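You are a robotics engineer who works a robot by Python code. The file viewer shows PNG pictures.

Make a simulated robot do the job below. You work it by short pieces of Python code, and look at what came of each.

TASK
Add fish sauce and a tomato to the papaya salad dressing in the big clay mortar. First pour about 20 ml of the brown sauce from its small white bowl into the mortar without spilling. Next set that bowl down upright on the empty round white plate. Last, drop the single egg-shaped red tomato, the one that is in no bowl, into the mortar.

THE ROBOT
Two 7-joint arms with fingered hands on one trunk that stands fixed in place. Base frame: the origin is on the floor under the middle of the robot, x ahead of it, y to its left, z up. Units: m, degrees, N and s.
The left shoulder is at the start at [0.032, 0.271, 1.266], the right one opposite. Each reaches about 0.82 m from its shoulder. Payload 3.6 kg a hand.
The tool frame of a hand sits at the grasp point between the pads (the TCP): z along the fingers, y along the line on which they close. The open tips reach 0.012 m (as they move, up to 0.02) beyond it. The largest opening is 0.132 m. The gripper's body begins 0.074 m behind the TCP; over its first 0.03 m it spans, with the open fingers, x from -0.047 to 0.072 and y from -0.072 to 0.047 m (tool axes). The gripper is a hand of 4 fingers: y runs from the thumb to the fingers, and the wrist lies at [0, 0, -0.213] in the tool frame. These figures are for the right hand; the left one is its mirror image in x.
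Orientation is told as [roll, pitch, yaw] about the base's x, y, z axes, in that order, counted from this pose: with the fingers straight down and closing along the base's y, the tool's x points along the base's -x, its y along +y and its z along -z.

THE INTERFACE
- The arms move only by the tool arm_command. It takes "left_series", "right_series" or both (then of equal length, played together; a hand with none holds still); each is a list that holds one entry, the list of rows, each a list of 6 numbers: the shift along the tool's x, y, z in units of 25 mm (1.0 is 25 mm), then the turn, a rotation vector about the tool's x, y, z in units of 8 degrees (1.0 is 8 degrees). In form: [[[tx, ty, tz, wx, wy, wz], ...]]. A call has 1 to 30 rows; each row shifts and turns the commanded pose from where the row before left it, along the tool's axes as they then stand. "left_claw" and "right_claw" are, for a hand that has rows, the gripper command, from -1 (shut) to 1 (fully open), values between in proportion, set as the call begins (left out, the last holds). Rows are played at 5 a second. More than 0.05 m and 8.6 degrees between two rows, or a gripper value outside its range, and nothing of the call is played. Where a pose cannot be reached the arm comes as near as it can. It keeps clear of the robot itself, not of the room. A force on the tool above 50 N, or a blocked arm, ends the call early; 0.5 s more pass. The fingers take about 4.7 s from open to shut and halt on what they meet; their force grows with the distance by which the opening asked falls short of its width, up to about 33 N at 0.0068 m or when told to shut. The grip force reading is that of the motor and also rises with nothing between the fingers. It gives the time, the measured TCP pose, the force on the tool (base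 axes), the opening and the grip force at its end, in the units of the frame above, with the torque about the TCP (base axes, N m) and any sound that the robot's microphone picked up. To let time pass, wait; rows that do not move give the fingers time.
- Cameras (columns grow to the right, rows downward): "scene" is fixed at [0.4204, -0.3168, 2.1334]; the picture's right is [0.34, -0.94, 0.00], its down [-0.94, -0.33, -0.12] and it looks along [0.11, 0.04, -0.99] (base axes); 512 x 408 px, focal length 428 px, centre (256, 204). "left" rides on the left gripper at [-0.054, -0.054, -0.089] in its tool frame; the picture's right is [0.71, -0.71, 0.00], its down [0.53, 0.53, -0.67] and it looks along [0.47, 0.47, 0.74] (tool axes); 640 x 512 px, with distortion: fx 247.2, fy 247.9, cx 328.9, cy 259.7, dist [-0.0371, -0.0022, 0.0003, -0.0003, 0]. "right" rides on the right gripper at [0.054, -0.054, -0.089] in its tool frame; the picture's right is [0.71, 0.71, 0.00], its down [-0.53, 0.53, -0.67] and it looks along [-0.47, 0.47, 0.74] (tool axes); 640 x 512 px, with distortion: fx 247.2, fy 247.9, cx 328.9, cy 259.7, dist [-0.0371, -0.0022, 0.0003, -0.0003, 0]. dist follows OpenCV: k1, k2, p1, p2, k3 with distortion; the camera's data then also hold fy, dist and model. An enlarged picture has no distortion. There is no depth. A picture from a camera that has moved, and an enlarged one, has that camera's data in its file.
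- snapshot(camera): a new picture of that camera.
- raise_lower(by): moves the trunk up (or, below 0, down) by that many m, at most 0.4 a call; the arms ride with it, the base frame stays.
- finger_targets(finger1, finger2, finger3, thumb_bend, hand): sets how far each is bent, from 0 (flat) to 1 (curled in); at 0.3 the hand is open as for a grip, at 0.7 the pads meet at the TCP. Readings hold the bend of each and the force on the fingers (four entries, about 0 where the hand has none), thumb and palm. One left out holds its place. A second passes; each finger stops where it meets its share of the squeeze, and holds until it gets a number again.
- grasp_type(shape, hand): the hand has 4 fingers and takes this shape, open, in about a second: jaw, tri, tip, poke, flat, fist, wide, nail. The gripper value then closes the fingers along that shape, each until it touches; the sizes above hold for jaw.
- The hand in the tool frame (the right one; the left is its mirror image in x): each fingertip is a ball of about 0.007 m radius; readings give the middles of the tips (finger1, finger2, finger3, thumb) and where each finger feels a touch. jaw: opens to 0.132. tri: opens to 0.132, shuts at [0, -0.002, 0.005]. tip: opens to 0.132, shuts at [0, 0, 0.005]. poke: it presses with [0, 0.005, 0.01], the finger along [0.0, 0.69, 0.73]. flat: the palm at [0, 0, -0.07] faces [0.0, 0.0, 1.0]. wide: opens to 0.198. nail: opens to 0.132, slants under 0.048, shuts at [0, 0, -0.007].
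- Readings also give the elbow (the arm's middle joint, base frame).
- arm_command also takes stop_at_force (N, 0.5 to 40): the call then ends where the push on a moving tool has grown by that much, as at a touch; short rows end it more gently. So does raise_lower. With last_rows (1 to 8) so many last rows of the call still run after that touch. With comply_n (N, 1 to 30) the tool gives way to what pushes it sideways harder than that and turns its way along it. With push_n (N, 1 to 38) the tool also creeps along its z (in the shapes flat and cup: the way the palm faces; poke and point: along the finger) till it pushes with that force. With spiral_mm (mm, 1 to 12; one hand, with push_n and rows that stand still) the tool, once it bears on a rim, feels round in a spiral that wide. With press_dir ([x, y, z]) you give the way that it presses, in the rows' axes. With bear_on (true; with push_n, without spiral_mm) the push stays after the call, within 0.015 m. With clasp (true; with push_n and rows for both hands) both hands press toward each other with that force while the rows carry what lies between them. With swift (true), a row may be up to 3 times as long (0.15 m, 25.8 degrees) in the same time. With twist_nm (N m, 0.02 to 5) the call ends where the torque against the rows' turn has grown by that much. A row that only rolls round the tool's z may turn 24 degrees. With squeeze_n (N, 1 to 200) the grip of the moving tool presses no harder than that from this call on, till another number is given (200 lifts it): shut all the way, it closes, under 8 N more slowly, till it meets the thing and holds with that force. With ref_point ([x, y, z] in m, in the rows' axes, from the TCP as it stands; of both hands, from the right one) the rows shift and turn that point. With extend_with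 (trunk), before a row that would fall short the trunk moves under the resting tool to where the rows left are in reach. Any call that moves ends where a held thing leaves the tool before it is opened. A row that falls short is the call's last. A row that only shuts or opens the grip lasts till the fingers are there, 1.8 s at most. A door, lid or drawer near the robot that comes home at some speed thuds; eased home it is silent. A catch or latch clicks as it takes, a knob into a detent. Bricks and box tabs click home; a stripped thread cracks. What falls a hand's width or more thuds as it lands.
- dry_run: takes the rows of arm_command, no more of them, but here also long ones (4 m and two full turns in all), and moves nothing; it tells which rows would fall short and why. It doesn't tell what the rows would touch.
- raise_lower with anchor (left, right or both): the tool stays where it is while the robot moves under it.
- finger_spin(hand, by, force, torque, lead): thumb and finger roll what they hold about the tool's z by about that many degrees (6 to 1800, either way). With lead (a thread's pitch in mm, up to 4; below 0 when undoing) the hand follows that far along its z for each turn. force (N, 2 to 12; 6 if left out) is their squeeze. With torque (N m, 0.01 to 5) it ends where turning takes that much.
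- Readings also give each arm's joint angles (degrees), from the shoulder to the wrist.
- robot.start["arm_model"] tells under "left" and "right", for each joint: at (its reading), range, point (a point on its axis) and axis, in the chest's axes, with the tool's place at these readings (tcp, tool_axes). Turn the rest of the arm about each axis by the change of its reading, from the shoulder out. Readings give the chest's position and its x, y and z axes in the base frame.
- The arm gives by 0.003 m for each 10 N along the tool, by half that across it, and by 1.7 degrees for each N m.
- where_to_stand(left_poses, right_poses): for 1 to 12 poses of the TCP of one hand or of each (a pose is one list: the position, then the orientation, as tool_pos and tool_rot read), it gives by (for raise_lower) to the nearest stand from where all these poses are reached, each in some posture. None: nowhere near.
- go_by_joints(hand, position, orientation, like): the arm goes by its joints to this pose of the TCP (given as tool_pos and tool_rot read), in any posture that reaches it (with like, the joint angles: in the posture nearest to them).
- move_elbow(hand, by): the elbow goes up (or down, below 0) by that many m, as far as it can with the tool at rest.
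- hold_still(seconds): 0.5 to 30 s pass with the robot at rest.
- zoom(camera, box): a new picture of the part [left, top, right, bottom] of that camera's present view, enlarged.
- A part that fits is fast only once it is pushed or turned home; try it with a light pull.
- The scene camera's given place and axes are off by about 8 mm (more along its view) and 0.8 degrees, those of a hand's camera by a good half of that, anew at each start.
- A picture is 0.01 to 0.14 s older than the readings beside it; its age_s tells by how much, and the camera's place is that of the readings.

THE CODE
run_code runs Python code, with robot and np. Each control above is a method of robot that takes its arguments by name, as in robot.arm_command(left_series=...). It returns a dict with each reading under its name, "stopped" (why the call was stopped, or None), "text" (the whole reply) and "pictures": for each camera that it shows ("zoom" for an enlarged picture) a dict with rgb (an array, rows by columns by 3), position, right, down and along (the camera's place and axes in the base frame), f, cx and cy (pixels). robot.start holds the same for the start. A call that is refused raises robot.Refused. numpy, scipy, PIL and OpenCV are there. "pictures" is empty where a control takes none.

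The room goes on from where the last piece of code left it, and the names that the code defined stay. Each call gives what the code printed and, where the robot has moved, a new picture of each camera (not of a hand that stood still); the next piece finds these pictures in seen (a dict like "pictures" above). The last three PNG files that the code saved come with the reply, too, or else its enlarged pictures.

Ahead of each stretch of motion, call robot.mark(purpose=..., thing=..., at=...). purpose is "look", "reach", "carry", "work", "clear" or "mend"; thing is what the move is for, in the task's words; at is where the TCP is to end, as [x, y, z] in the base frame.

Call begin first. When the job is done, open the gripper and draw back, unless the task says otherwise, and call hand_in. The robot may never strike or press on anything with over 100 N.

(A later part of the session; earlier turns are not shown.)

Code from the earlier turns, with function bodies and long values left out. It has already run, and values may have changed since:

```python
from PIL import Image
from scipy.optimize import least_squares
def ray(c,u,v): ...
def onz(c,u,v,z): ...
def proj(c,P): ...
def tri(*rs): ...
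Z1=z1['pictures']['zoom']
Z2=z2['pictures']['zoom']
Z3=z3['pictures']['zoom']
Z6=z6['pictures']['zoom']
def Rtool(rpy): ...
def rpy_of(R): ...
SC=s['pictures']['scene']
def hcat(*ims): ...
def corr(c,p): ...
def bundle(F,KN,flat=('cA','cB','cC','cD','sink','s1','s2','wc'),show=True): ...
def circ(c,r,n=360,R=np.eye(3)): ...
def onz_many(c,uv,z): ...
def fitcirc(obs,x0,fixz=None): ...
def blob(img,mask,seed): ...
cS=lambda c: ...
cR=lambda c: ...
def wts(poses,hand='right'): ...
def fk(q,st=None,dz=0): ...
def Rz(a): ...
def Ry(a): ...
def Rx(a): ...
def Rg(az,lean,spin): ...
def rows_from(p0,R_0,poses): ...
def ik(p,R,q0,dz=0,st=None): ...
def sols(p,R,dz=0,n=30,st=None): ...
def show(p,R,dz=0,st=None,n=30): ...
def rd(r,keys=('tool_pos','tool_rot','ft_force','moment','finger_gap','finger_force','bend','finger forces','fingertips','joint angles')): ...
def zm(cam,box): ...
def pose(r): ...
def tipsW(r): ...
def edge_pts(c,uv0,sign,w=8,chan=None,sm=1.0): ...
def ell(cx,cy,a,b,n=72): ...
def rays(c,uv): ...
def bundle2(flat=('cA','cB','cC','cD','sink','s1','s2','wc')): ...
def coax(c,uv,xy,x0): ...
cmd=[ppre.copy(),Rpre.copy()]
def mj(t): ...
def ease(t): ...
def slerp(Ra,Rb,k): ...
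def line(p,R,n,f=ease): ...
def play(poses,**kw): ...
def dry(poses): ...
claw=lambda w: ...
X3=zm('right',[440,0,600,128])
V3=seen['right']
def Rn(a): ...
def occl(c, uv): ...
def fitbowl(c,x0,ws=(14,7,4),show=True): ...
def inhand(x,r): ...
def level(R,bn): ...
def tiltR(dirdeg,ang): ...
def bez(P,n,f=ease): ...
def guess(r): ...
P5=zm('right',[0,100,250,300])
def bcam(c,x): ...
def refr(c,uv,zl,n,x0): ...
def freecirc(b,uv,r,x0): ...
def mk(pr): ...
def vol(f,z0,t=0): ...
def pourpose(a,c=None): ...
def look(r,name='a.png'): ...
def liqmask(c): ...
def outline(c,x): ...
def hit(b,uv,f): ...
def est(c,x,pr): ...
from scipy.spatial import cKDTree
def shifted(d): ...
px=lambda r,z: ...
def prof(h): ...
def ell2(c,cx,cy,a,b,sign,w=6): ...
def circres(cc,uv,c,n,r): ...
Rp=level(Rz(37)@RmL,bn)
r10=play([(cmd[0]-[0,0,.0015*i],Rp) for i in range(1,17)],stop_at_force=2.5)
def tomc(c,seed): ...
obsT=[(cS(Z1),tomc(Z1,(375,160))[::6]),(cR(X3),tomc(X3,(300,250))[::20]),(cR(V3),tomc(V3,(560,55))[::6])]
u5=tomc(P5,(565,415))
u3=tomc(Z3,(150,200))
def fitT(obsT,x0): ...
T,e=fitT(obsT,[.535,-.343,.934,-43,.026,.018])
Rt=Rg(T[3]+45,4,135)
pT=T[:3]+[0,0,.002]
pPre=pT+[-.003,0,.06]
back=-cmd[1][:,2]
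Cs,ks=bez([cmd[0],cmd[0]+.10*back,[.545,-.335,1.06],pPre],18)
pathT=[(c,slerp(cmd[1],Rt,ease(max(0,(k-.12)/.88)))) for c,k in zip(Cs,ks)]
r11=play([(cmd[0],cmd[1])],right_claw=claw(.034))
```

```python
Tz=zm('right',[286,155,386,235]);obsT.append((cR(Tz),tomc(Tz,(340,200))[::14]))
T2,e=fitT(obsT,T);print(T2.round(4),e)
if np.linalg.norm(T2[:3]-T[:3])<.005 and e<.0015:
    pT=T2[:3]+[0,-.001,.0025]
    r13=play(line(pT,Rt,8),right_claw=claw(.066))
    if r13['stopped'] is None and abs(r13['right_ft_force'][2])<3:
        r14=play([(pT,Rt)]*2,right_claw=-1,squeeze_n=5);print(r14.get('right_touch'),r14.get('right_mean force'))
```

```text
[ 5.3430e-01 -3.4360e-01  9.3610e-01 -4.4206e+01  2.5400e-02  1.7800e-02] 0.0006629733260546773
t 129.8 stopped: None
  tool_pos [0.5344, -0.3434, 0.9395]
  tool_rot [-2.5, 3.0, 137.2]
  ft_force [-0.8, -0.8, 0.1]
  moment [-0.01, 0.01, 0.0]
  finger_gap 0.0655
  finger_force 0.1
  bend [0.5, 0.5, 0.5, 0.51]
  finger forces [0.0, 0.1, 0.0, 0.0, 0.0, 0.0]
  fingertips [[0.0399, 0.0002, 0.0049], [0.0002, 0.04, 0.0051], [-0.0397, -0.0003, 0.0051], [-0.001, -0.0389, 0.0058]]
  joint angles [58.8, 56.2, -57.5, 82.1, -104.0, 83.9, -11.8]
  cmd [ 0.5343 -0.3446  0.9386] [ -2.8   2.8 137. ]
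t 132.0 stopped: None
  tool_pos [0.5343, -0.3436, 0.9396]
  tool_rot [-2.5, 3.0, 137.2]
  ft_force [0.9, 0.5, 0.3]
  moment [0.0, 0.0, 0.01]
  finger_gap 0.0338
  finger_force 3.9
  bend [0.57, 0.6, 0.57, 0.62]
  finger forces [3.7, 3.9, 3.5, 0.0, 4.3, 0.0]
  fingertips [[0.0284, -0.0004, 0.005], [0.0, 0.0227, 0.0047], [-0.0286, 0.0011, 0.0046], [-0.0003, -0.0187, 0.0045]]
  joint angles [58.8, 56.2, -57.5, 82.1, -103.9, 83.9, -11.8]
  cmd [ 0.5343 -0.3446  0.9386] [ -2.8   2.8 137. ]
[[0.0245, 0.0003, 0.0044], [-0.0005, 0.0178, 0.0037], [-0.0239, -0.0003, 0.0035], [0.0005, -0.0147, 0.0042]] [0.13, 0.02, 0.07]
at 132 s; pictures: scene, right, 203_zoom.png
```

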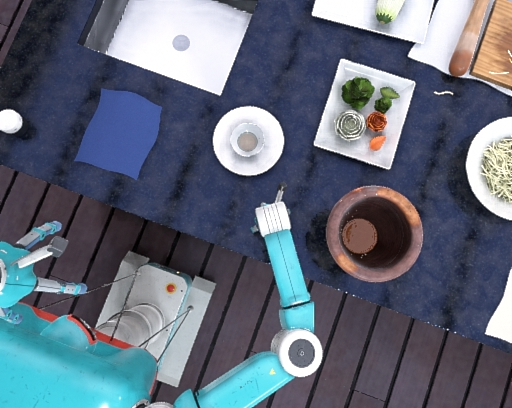

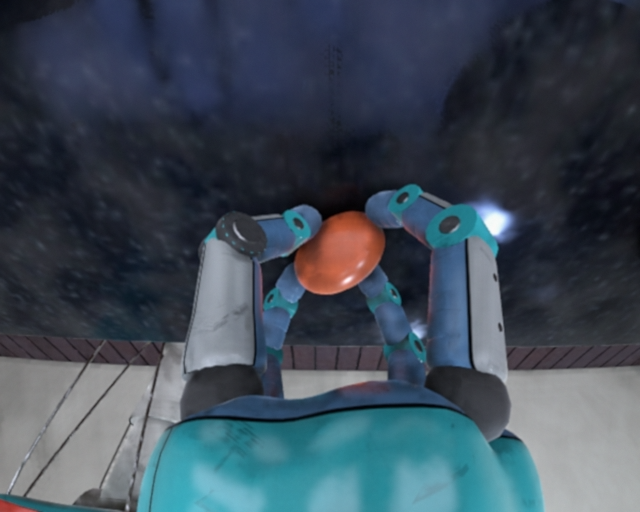

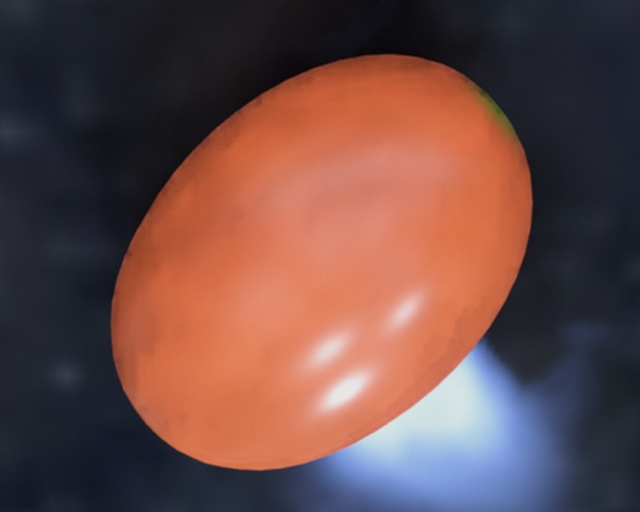

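```python
M=np.array([.5725,-.5785])
wall=np.array([(.03,.97),(.0436,.99),(.084,1.12),(.088,1.131),(.10,1.134),(.112,1.13),(.116,1.11),(.112,1.06),(.09,1.0),(.085,.916)])
wall=np.vstack([np.linspace(a,b,40) for a,b in zip(wall[:-1],wall[1:])]);WT=cKDTree(wall)
def handpts(rt):
    S=[]
    for d in ([1,0],[0,1],[-1,0],[0,-1]):
        d=np.array(d)
        for r_,z_,q in ((rt,.005,.008),(rt+.009,-.012,.010),(.053,-.037,.013),(.045,-.06,.011),(.036,-.085,.02)):S.append([*(d*r_),z_,q])
    S+=[[0,0,-.115,.052],[0,0,-.16,.045],[0,0,-.213,.06],[.06,-.06,-.098,.022],[0,0,.004,.026]]
    return np.array(S)
def clear(p,R,rt=.029):
    S=handpts(rt);W=p+S[:,:3]@R.T;return (WT.query(np.c_[np.linalg.norm(W[:,:2]-M,axis=1),W[:,2]])[0]-S[:,3]).min()
Rd=Rg(-28,20,135);u=np.array([np.cos(np.radians(-28)),np.sin(np.radians(-28))])
pD=np.r_[M+.012*u,1.07]
from scipy.interpolate import splprep,splev
def spl(P,n,f=ease):
    from scipy.interpolate import BSpline
    P=np.array(P,float);m=len(P);kn=np.r_[[0]*3,np.linspace(0,1,m-2),[1]*3];C=BSpline(kn,P,3)(np.linspace(0,1,800))
    L=np.r_[0,np.cumsum(np.linalg.norm(np.diff(C,axis=0),axis=1))];ks=[f(i/n) for i in range(1,n+1)]
    return [np.array([np.interp(k*L[-1],L,C[:,j]) for j in range(3)]) for k in ks],ks
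CP=[cmd[0],cmd[0]+[-.003,0,.09],[.53,-.37,1.18],[.55,-.48,1.195],np.r_[M-.004*u,1.19],np.r_[M+.008*u,1.12],pD]
def mkp(n):
    Cs,ks=spl(CP,n);return [(c,slerp(cmd[1],Rd,ease(min(1,k/.7)))) for c,k in zip(Cs,ks)]
print(np.round([clear(*q) for q in mkp(60)],3),clear(pD,Rd,.04))
pathD=mkp(28);dry(pathD)
```

```text
[0.069 0.069 0.07  0.07  0.071 0.072 0.073 0.072 0.072 0.071 0.071 0.07
 0.07  0.07  0.068 0.066 0.063 0.06  0.057 0.054 0.053 0.052 0.051 0.052
 0.055 0.054 0.052 0.049 0.048 0.042 0.038 0.034 0.031 0.028 0.028 0.031
 0.034 0.037 0.04  0.041 0.044 0.044 0.042 0.038 0.032 0.027 0.023 0.02
 0.019 0.017 0.016 0.015 0.014 0.012 0.011 0.011 0.01  0.01  0.009 0.009] 0.009396083260526456
every row is in reach
right fingertips at the last pose, as now bent (base frame): [[0.593, -0.61, 1.073], [0.564, -0.59, 1.06], [0.578, -0.556, 1.059], [0.604, -0.577, 1.07]]
at 135 s; pictures: scene
```

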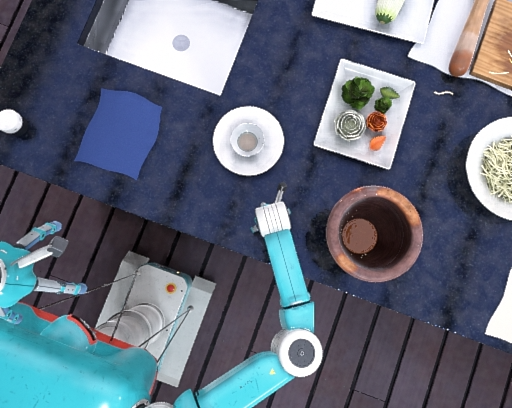

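```python
robot.mark(purpose='carry',thing='egg-shaped red tomato into the mortar',at=pD.tolist())
r15=play(pathD)
```

```text
t 141.1 stopped: None
  tool_pos [0.5841, -0.582, 1.07]
  tool_rot [-14.0, 14.0, 105.6]
  ft_force [0.0, 0.4, 0.3]
  moment [0.0, 0.02, -0.01]
  finger_gap 0.0338
  finger_force 4.2
  bend [0.57, 0.6, 0.57, 0.62]
  finger forces [3.2, 2.9, 2.7, 0.1, 3.3, 0.1]
  fingertips [[0.0284, -0.0004, 0.005], [-0.0002, 0.0237, 0.0049], [-0.0286, 0.0011, 0.0046], [0.0005, -0.0201, 0.0049]]
  joint angles [64.8, 70.4, -51.0, 58.8, -104.8, 79.7, -15.6]
  cmd [ 0.5831 -0.5841  1.07  ] [-14.4  14.  105.2]
at 141 s; pictures: scene, right
```

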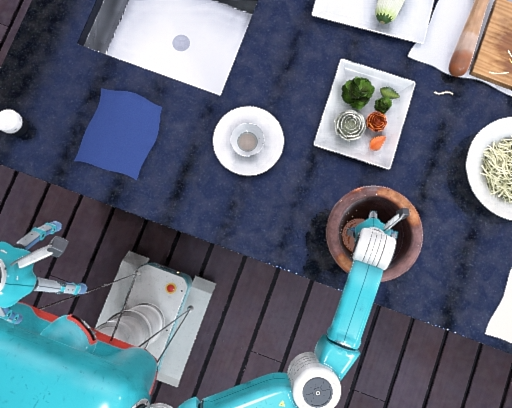

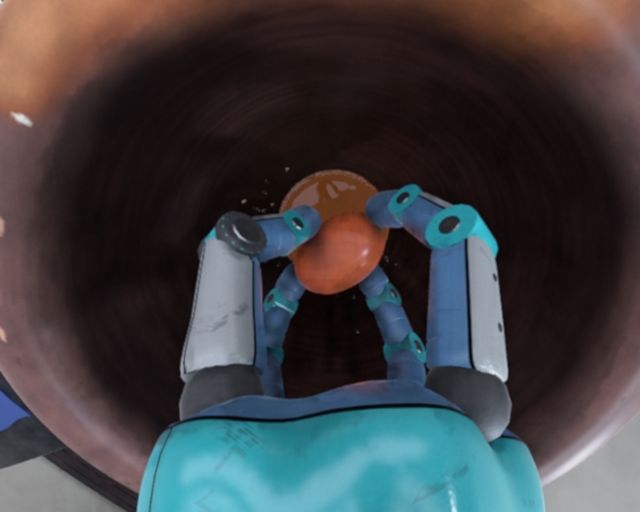

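```python
pE=np.array([.46,-.50,1.25])
robot.mark(purpose='clear',thing='egg-shaped red tomato',at=pE.tolist())
r16=play([(cmd[0],cmd[1])],right_claw=claw(.064))
print([l for l in r16['text'].split('\n') if not l.startswith(('left','right_'))],r16.get('right_touch'))
Cs,ks=spl([cmd[0],np.r_[M+.006*u,1.13],np.r_[M-.01*u,1.225],pE],14)
pathE=[(c,Rd) for c in Cs]
def handpts(rt):
    S=[];r2=max(.053,.053+(rt-.04)*.2);r3=rt+.009-max(0,rt-.04)*.4
    for d in ([1,0],[0,1],[-1,0],[0,-1]):
        d=np.array(d)
        for r_,z_,q in ((rt,.005,.008),(r3,-.012,.010),(r2,-.037,.013),(.045,-.06,.011),(.036,-.085,.02)):S.append([*(d*r_),z_,q])
    return np.array(S+[[0,0,-.115,.052],[0,0,-.16,.045],[0,0,-.213,.06],[.06,-.06,-.098,.022]])
print(np.round([clear(c,Rd,min(.073,.039+.0145*(.2*(i+1)+.3))) for i,c in enumerate(Cs)],3))
print(np.round([clear(c,Rd,.039) for i,c in enumerate(Cs)],3))
dry(pathE)
```

```text
t 142.9 stopped: None
  tool_pos [0.5842, -0.5819, 1.0703]
  tool_rot [-14.0, 14.0, 105.6]
  ft_force [0.1, -0.7, -0.4]
  moment [-0.01, 0.01, -0.03]
  finger_gap 0.0639
  finger_force 0.1
  bend [0.5, 0.51, 0.5, 0.51]
  finger forces [0.1, 0.1, 0.0, 0.0, 0.0, 0.0]
  fingertips [[0.0395, -0.0007, 0.0053], [-0.0005, 0.0378, 0.0042], [-0.0399, 0.0, 0.0052], [0.0004, -0.0391, 0.0059]]
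  joint angles [64.9, 70.4, -51.0, 58.8, -104.8, 79.7, -15.6]
  cmd [ 0.5831 -0.5841  1.07  ] [-14.4  14.  105.2]
['clock: 142.9', "right joints allow a turn about the tool's z of: [190.0, -150.0]", 'trunk travel left (down, up): [-0.506, 0.17]', 'chest position: [0.0031, -0.0002, 1.228]', 'chest axes: [[1.0, 0.0, -0.01], [0.0, 1.0, 0.0001], [0.01, -0.0001, 1.0]]'] None
[0.008 0.009 0.013 0.015 0.016 0.017 0.03  0.047 0.065 0.082 0.095 0.106
 0.112 0.115]
[0.01  0.012 0.015 0.019 0.027 0.034 0.044 0.057 0.069 0.082 0.093 0.101
 0.107 0.109]
every row is in reach
right fingertips at the last pose, as now bent (base frame): [[0.473, -0.535, 1.255], [0.428, -0.511, 1.237], [0.453, -0.462, 1.237], [0.499, -0.487, 1.254]]
at 143 s; pictures: scene, right
```

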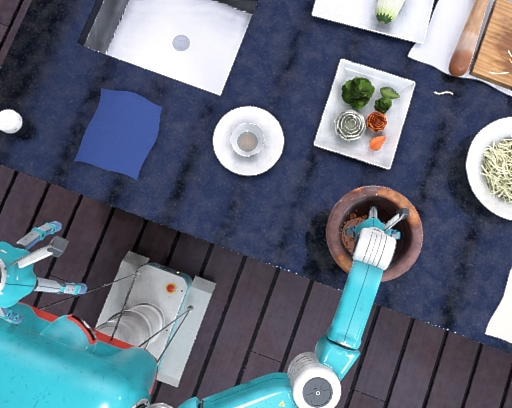

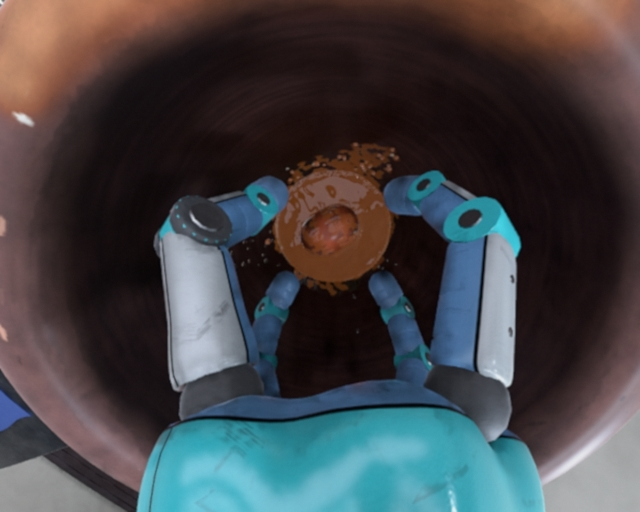

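```python
r17=play(pathE,right_claw=1)
E1=zm('scene',[300,174,450,294]);E2=zm('scene',[180,90,380,250]);E3=robot.snapshot(camera='scene')['pictures']['scene']
Image.fromarray(hcat(Z2['rgb'],E1['rgb'])).resize((1536,612),Image.LANCZOS).save('a.png')
Image.fromarray(hcat(Z6['rgb'],E2['rgb'])).resize((1536,612),Image.LANCZOS).save('b.png')
Image.fromarray(hcat(SC['rgb'],E3['rgb'])).resize((1536,612),Image.LANCZOS).save('c.png')
```

```text
t 147.7 stopped: None
  tool_pos [0.4612, -0.4976, 1.25]
  tool_rot [-14.0, 14.1, 105.6]
  ft_force [0.3, 0.6, -0.3]
  moment [-0.01, -0.02, 0.0]
  finger_gap 0.1307
  finger_force 0.1
  bend [0.3, 0.3, 0.3, 0.3]
  finger forces [0.1, 0.0, 0.0, 0.0, 0.0, 0.1]
  fingertips [[0.0732, 0.0003, 0.0048], [-0.0002, 0.0723, 0.0056], [-0.0729, -0.0003, 0.0051], [-0.0006, -0.073, 0.0048]]
  joint angles [74.9, 89.4, -42.7, 94.0, -91.9, 103.9, 4.9]
  cmd [ 0.46 -0.5   1.25] [-14.4  14.  105.2]
at 148 s; pictures: scene, right, a.png, b.png, c.png
```

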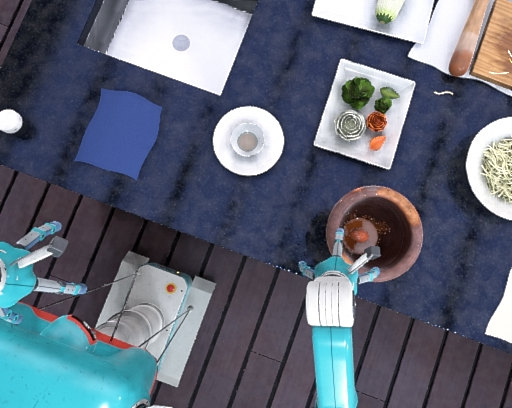

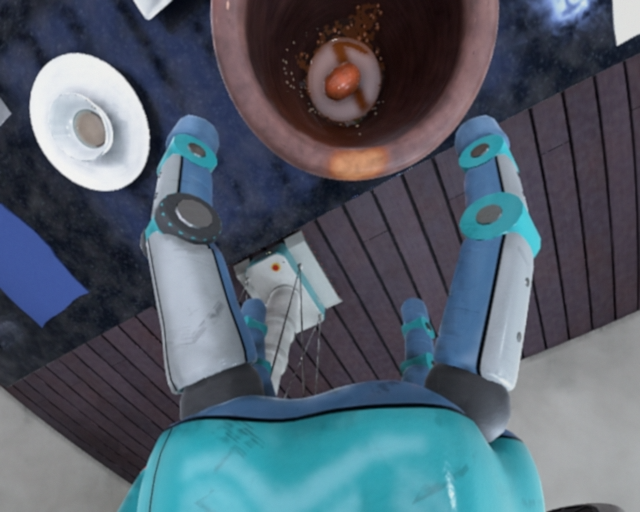

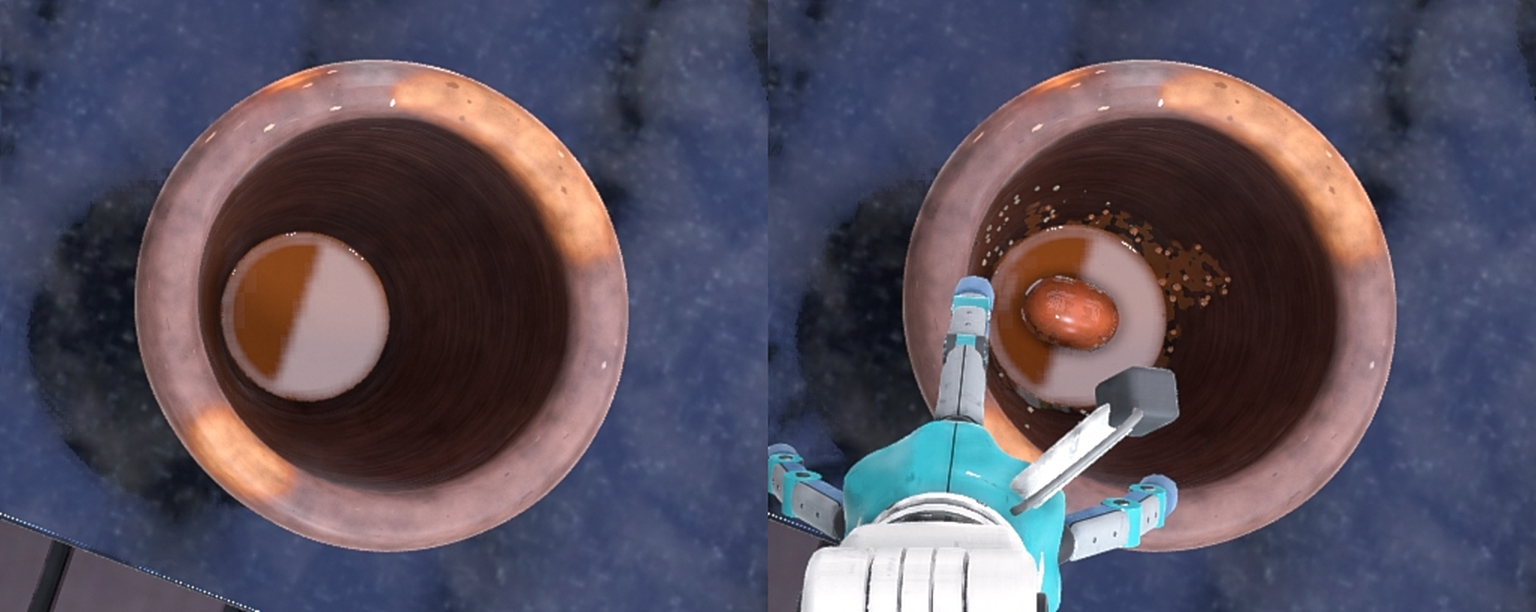

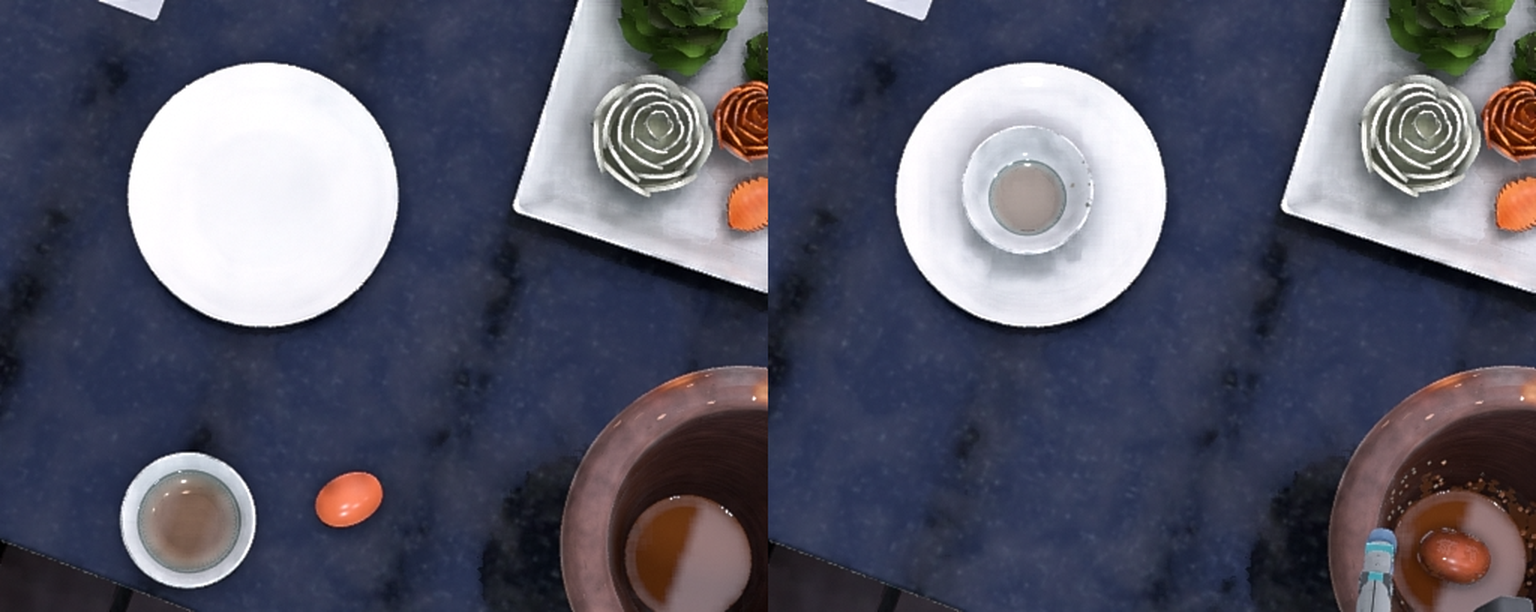

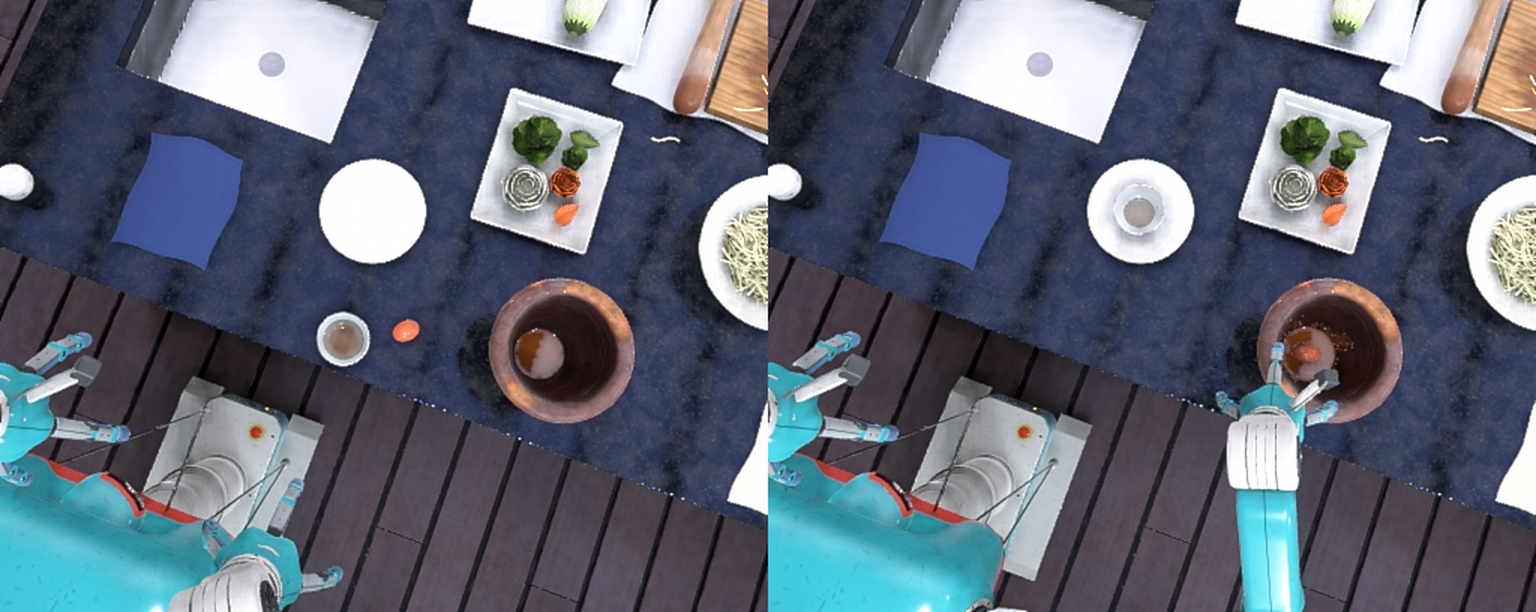

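Request:
hand_in()

```text
Handed in.
```

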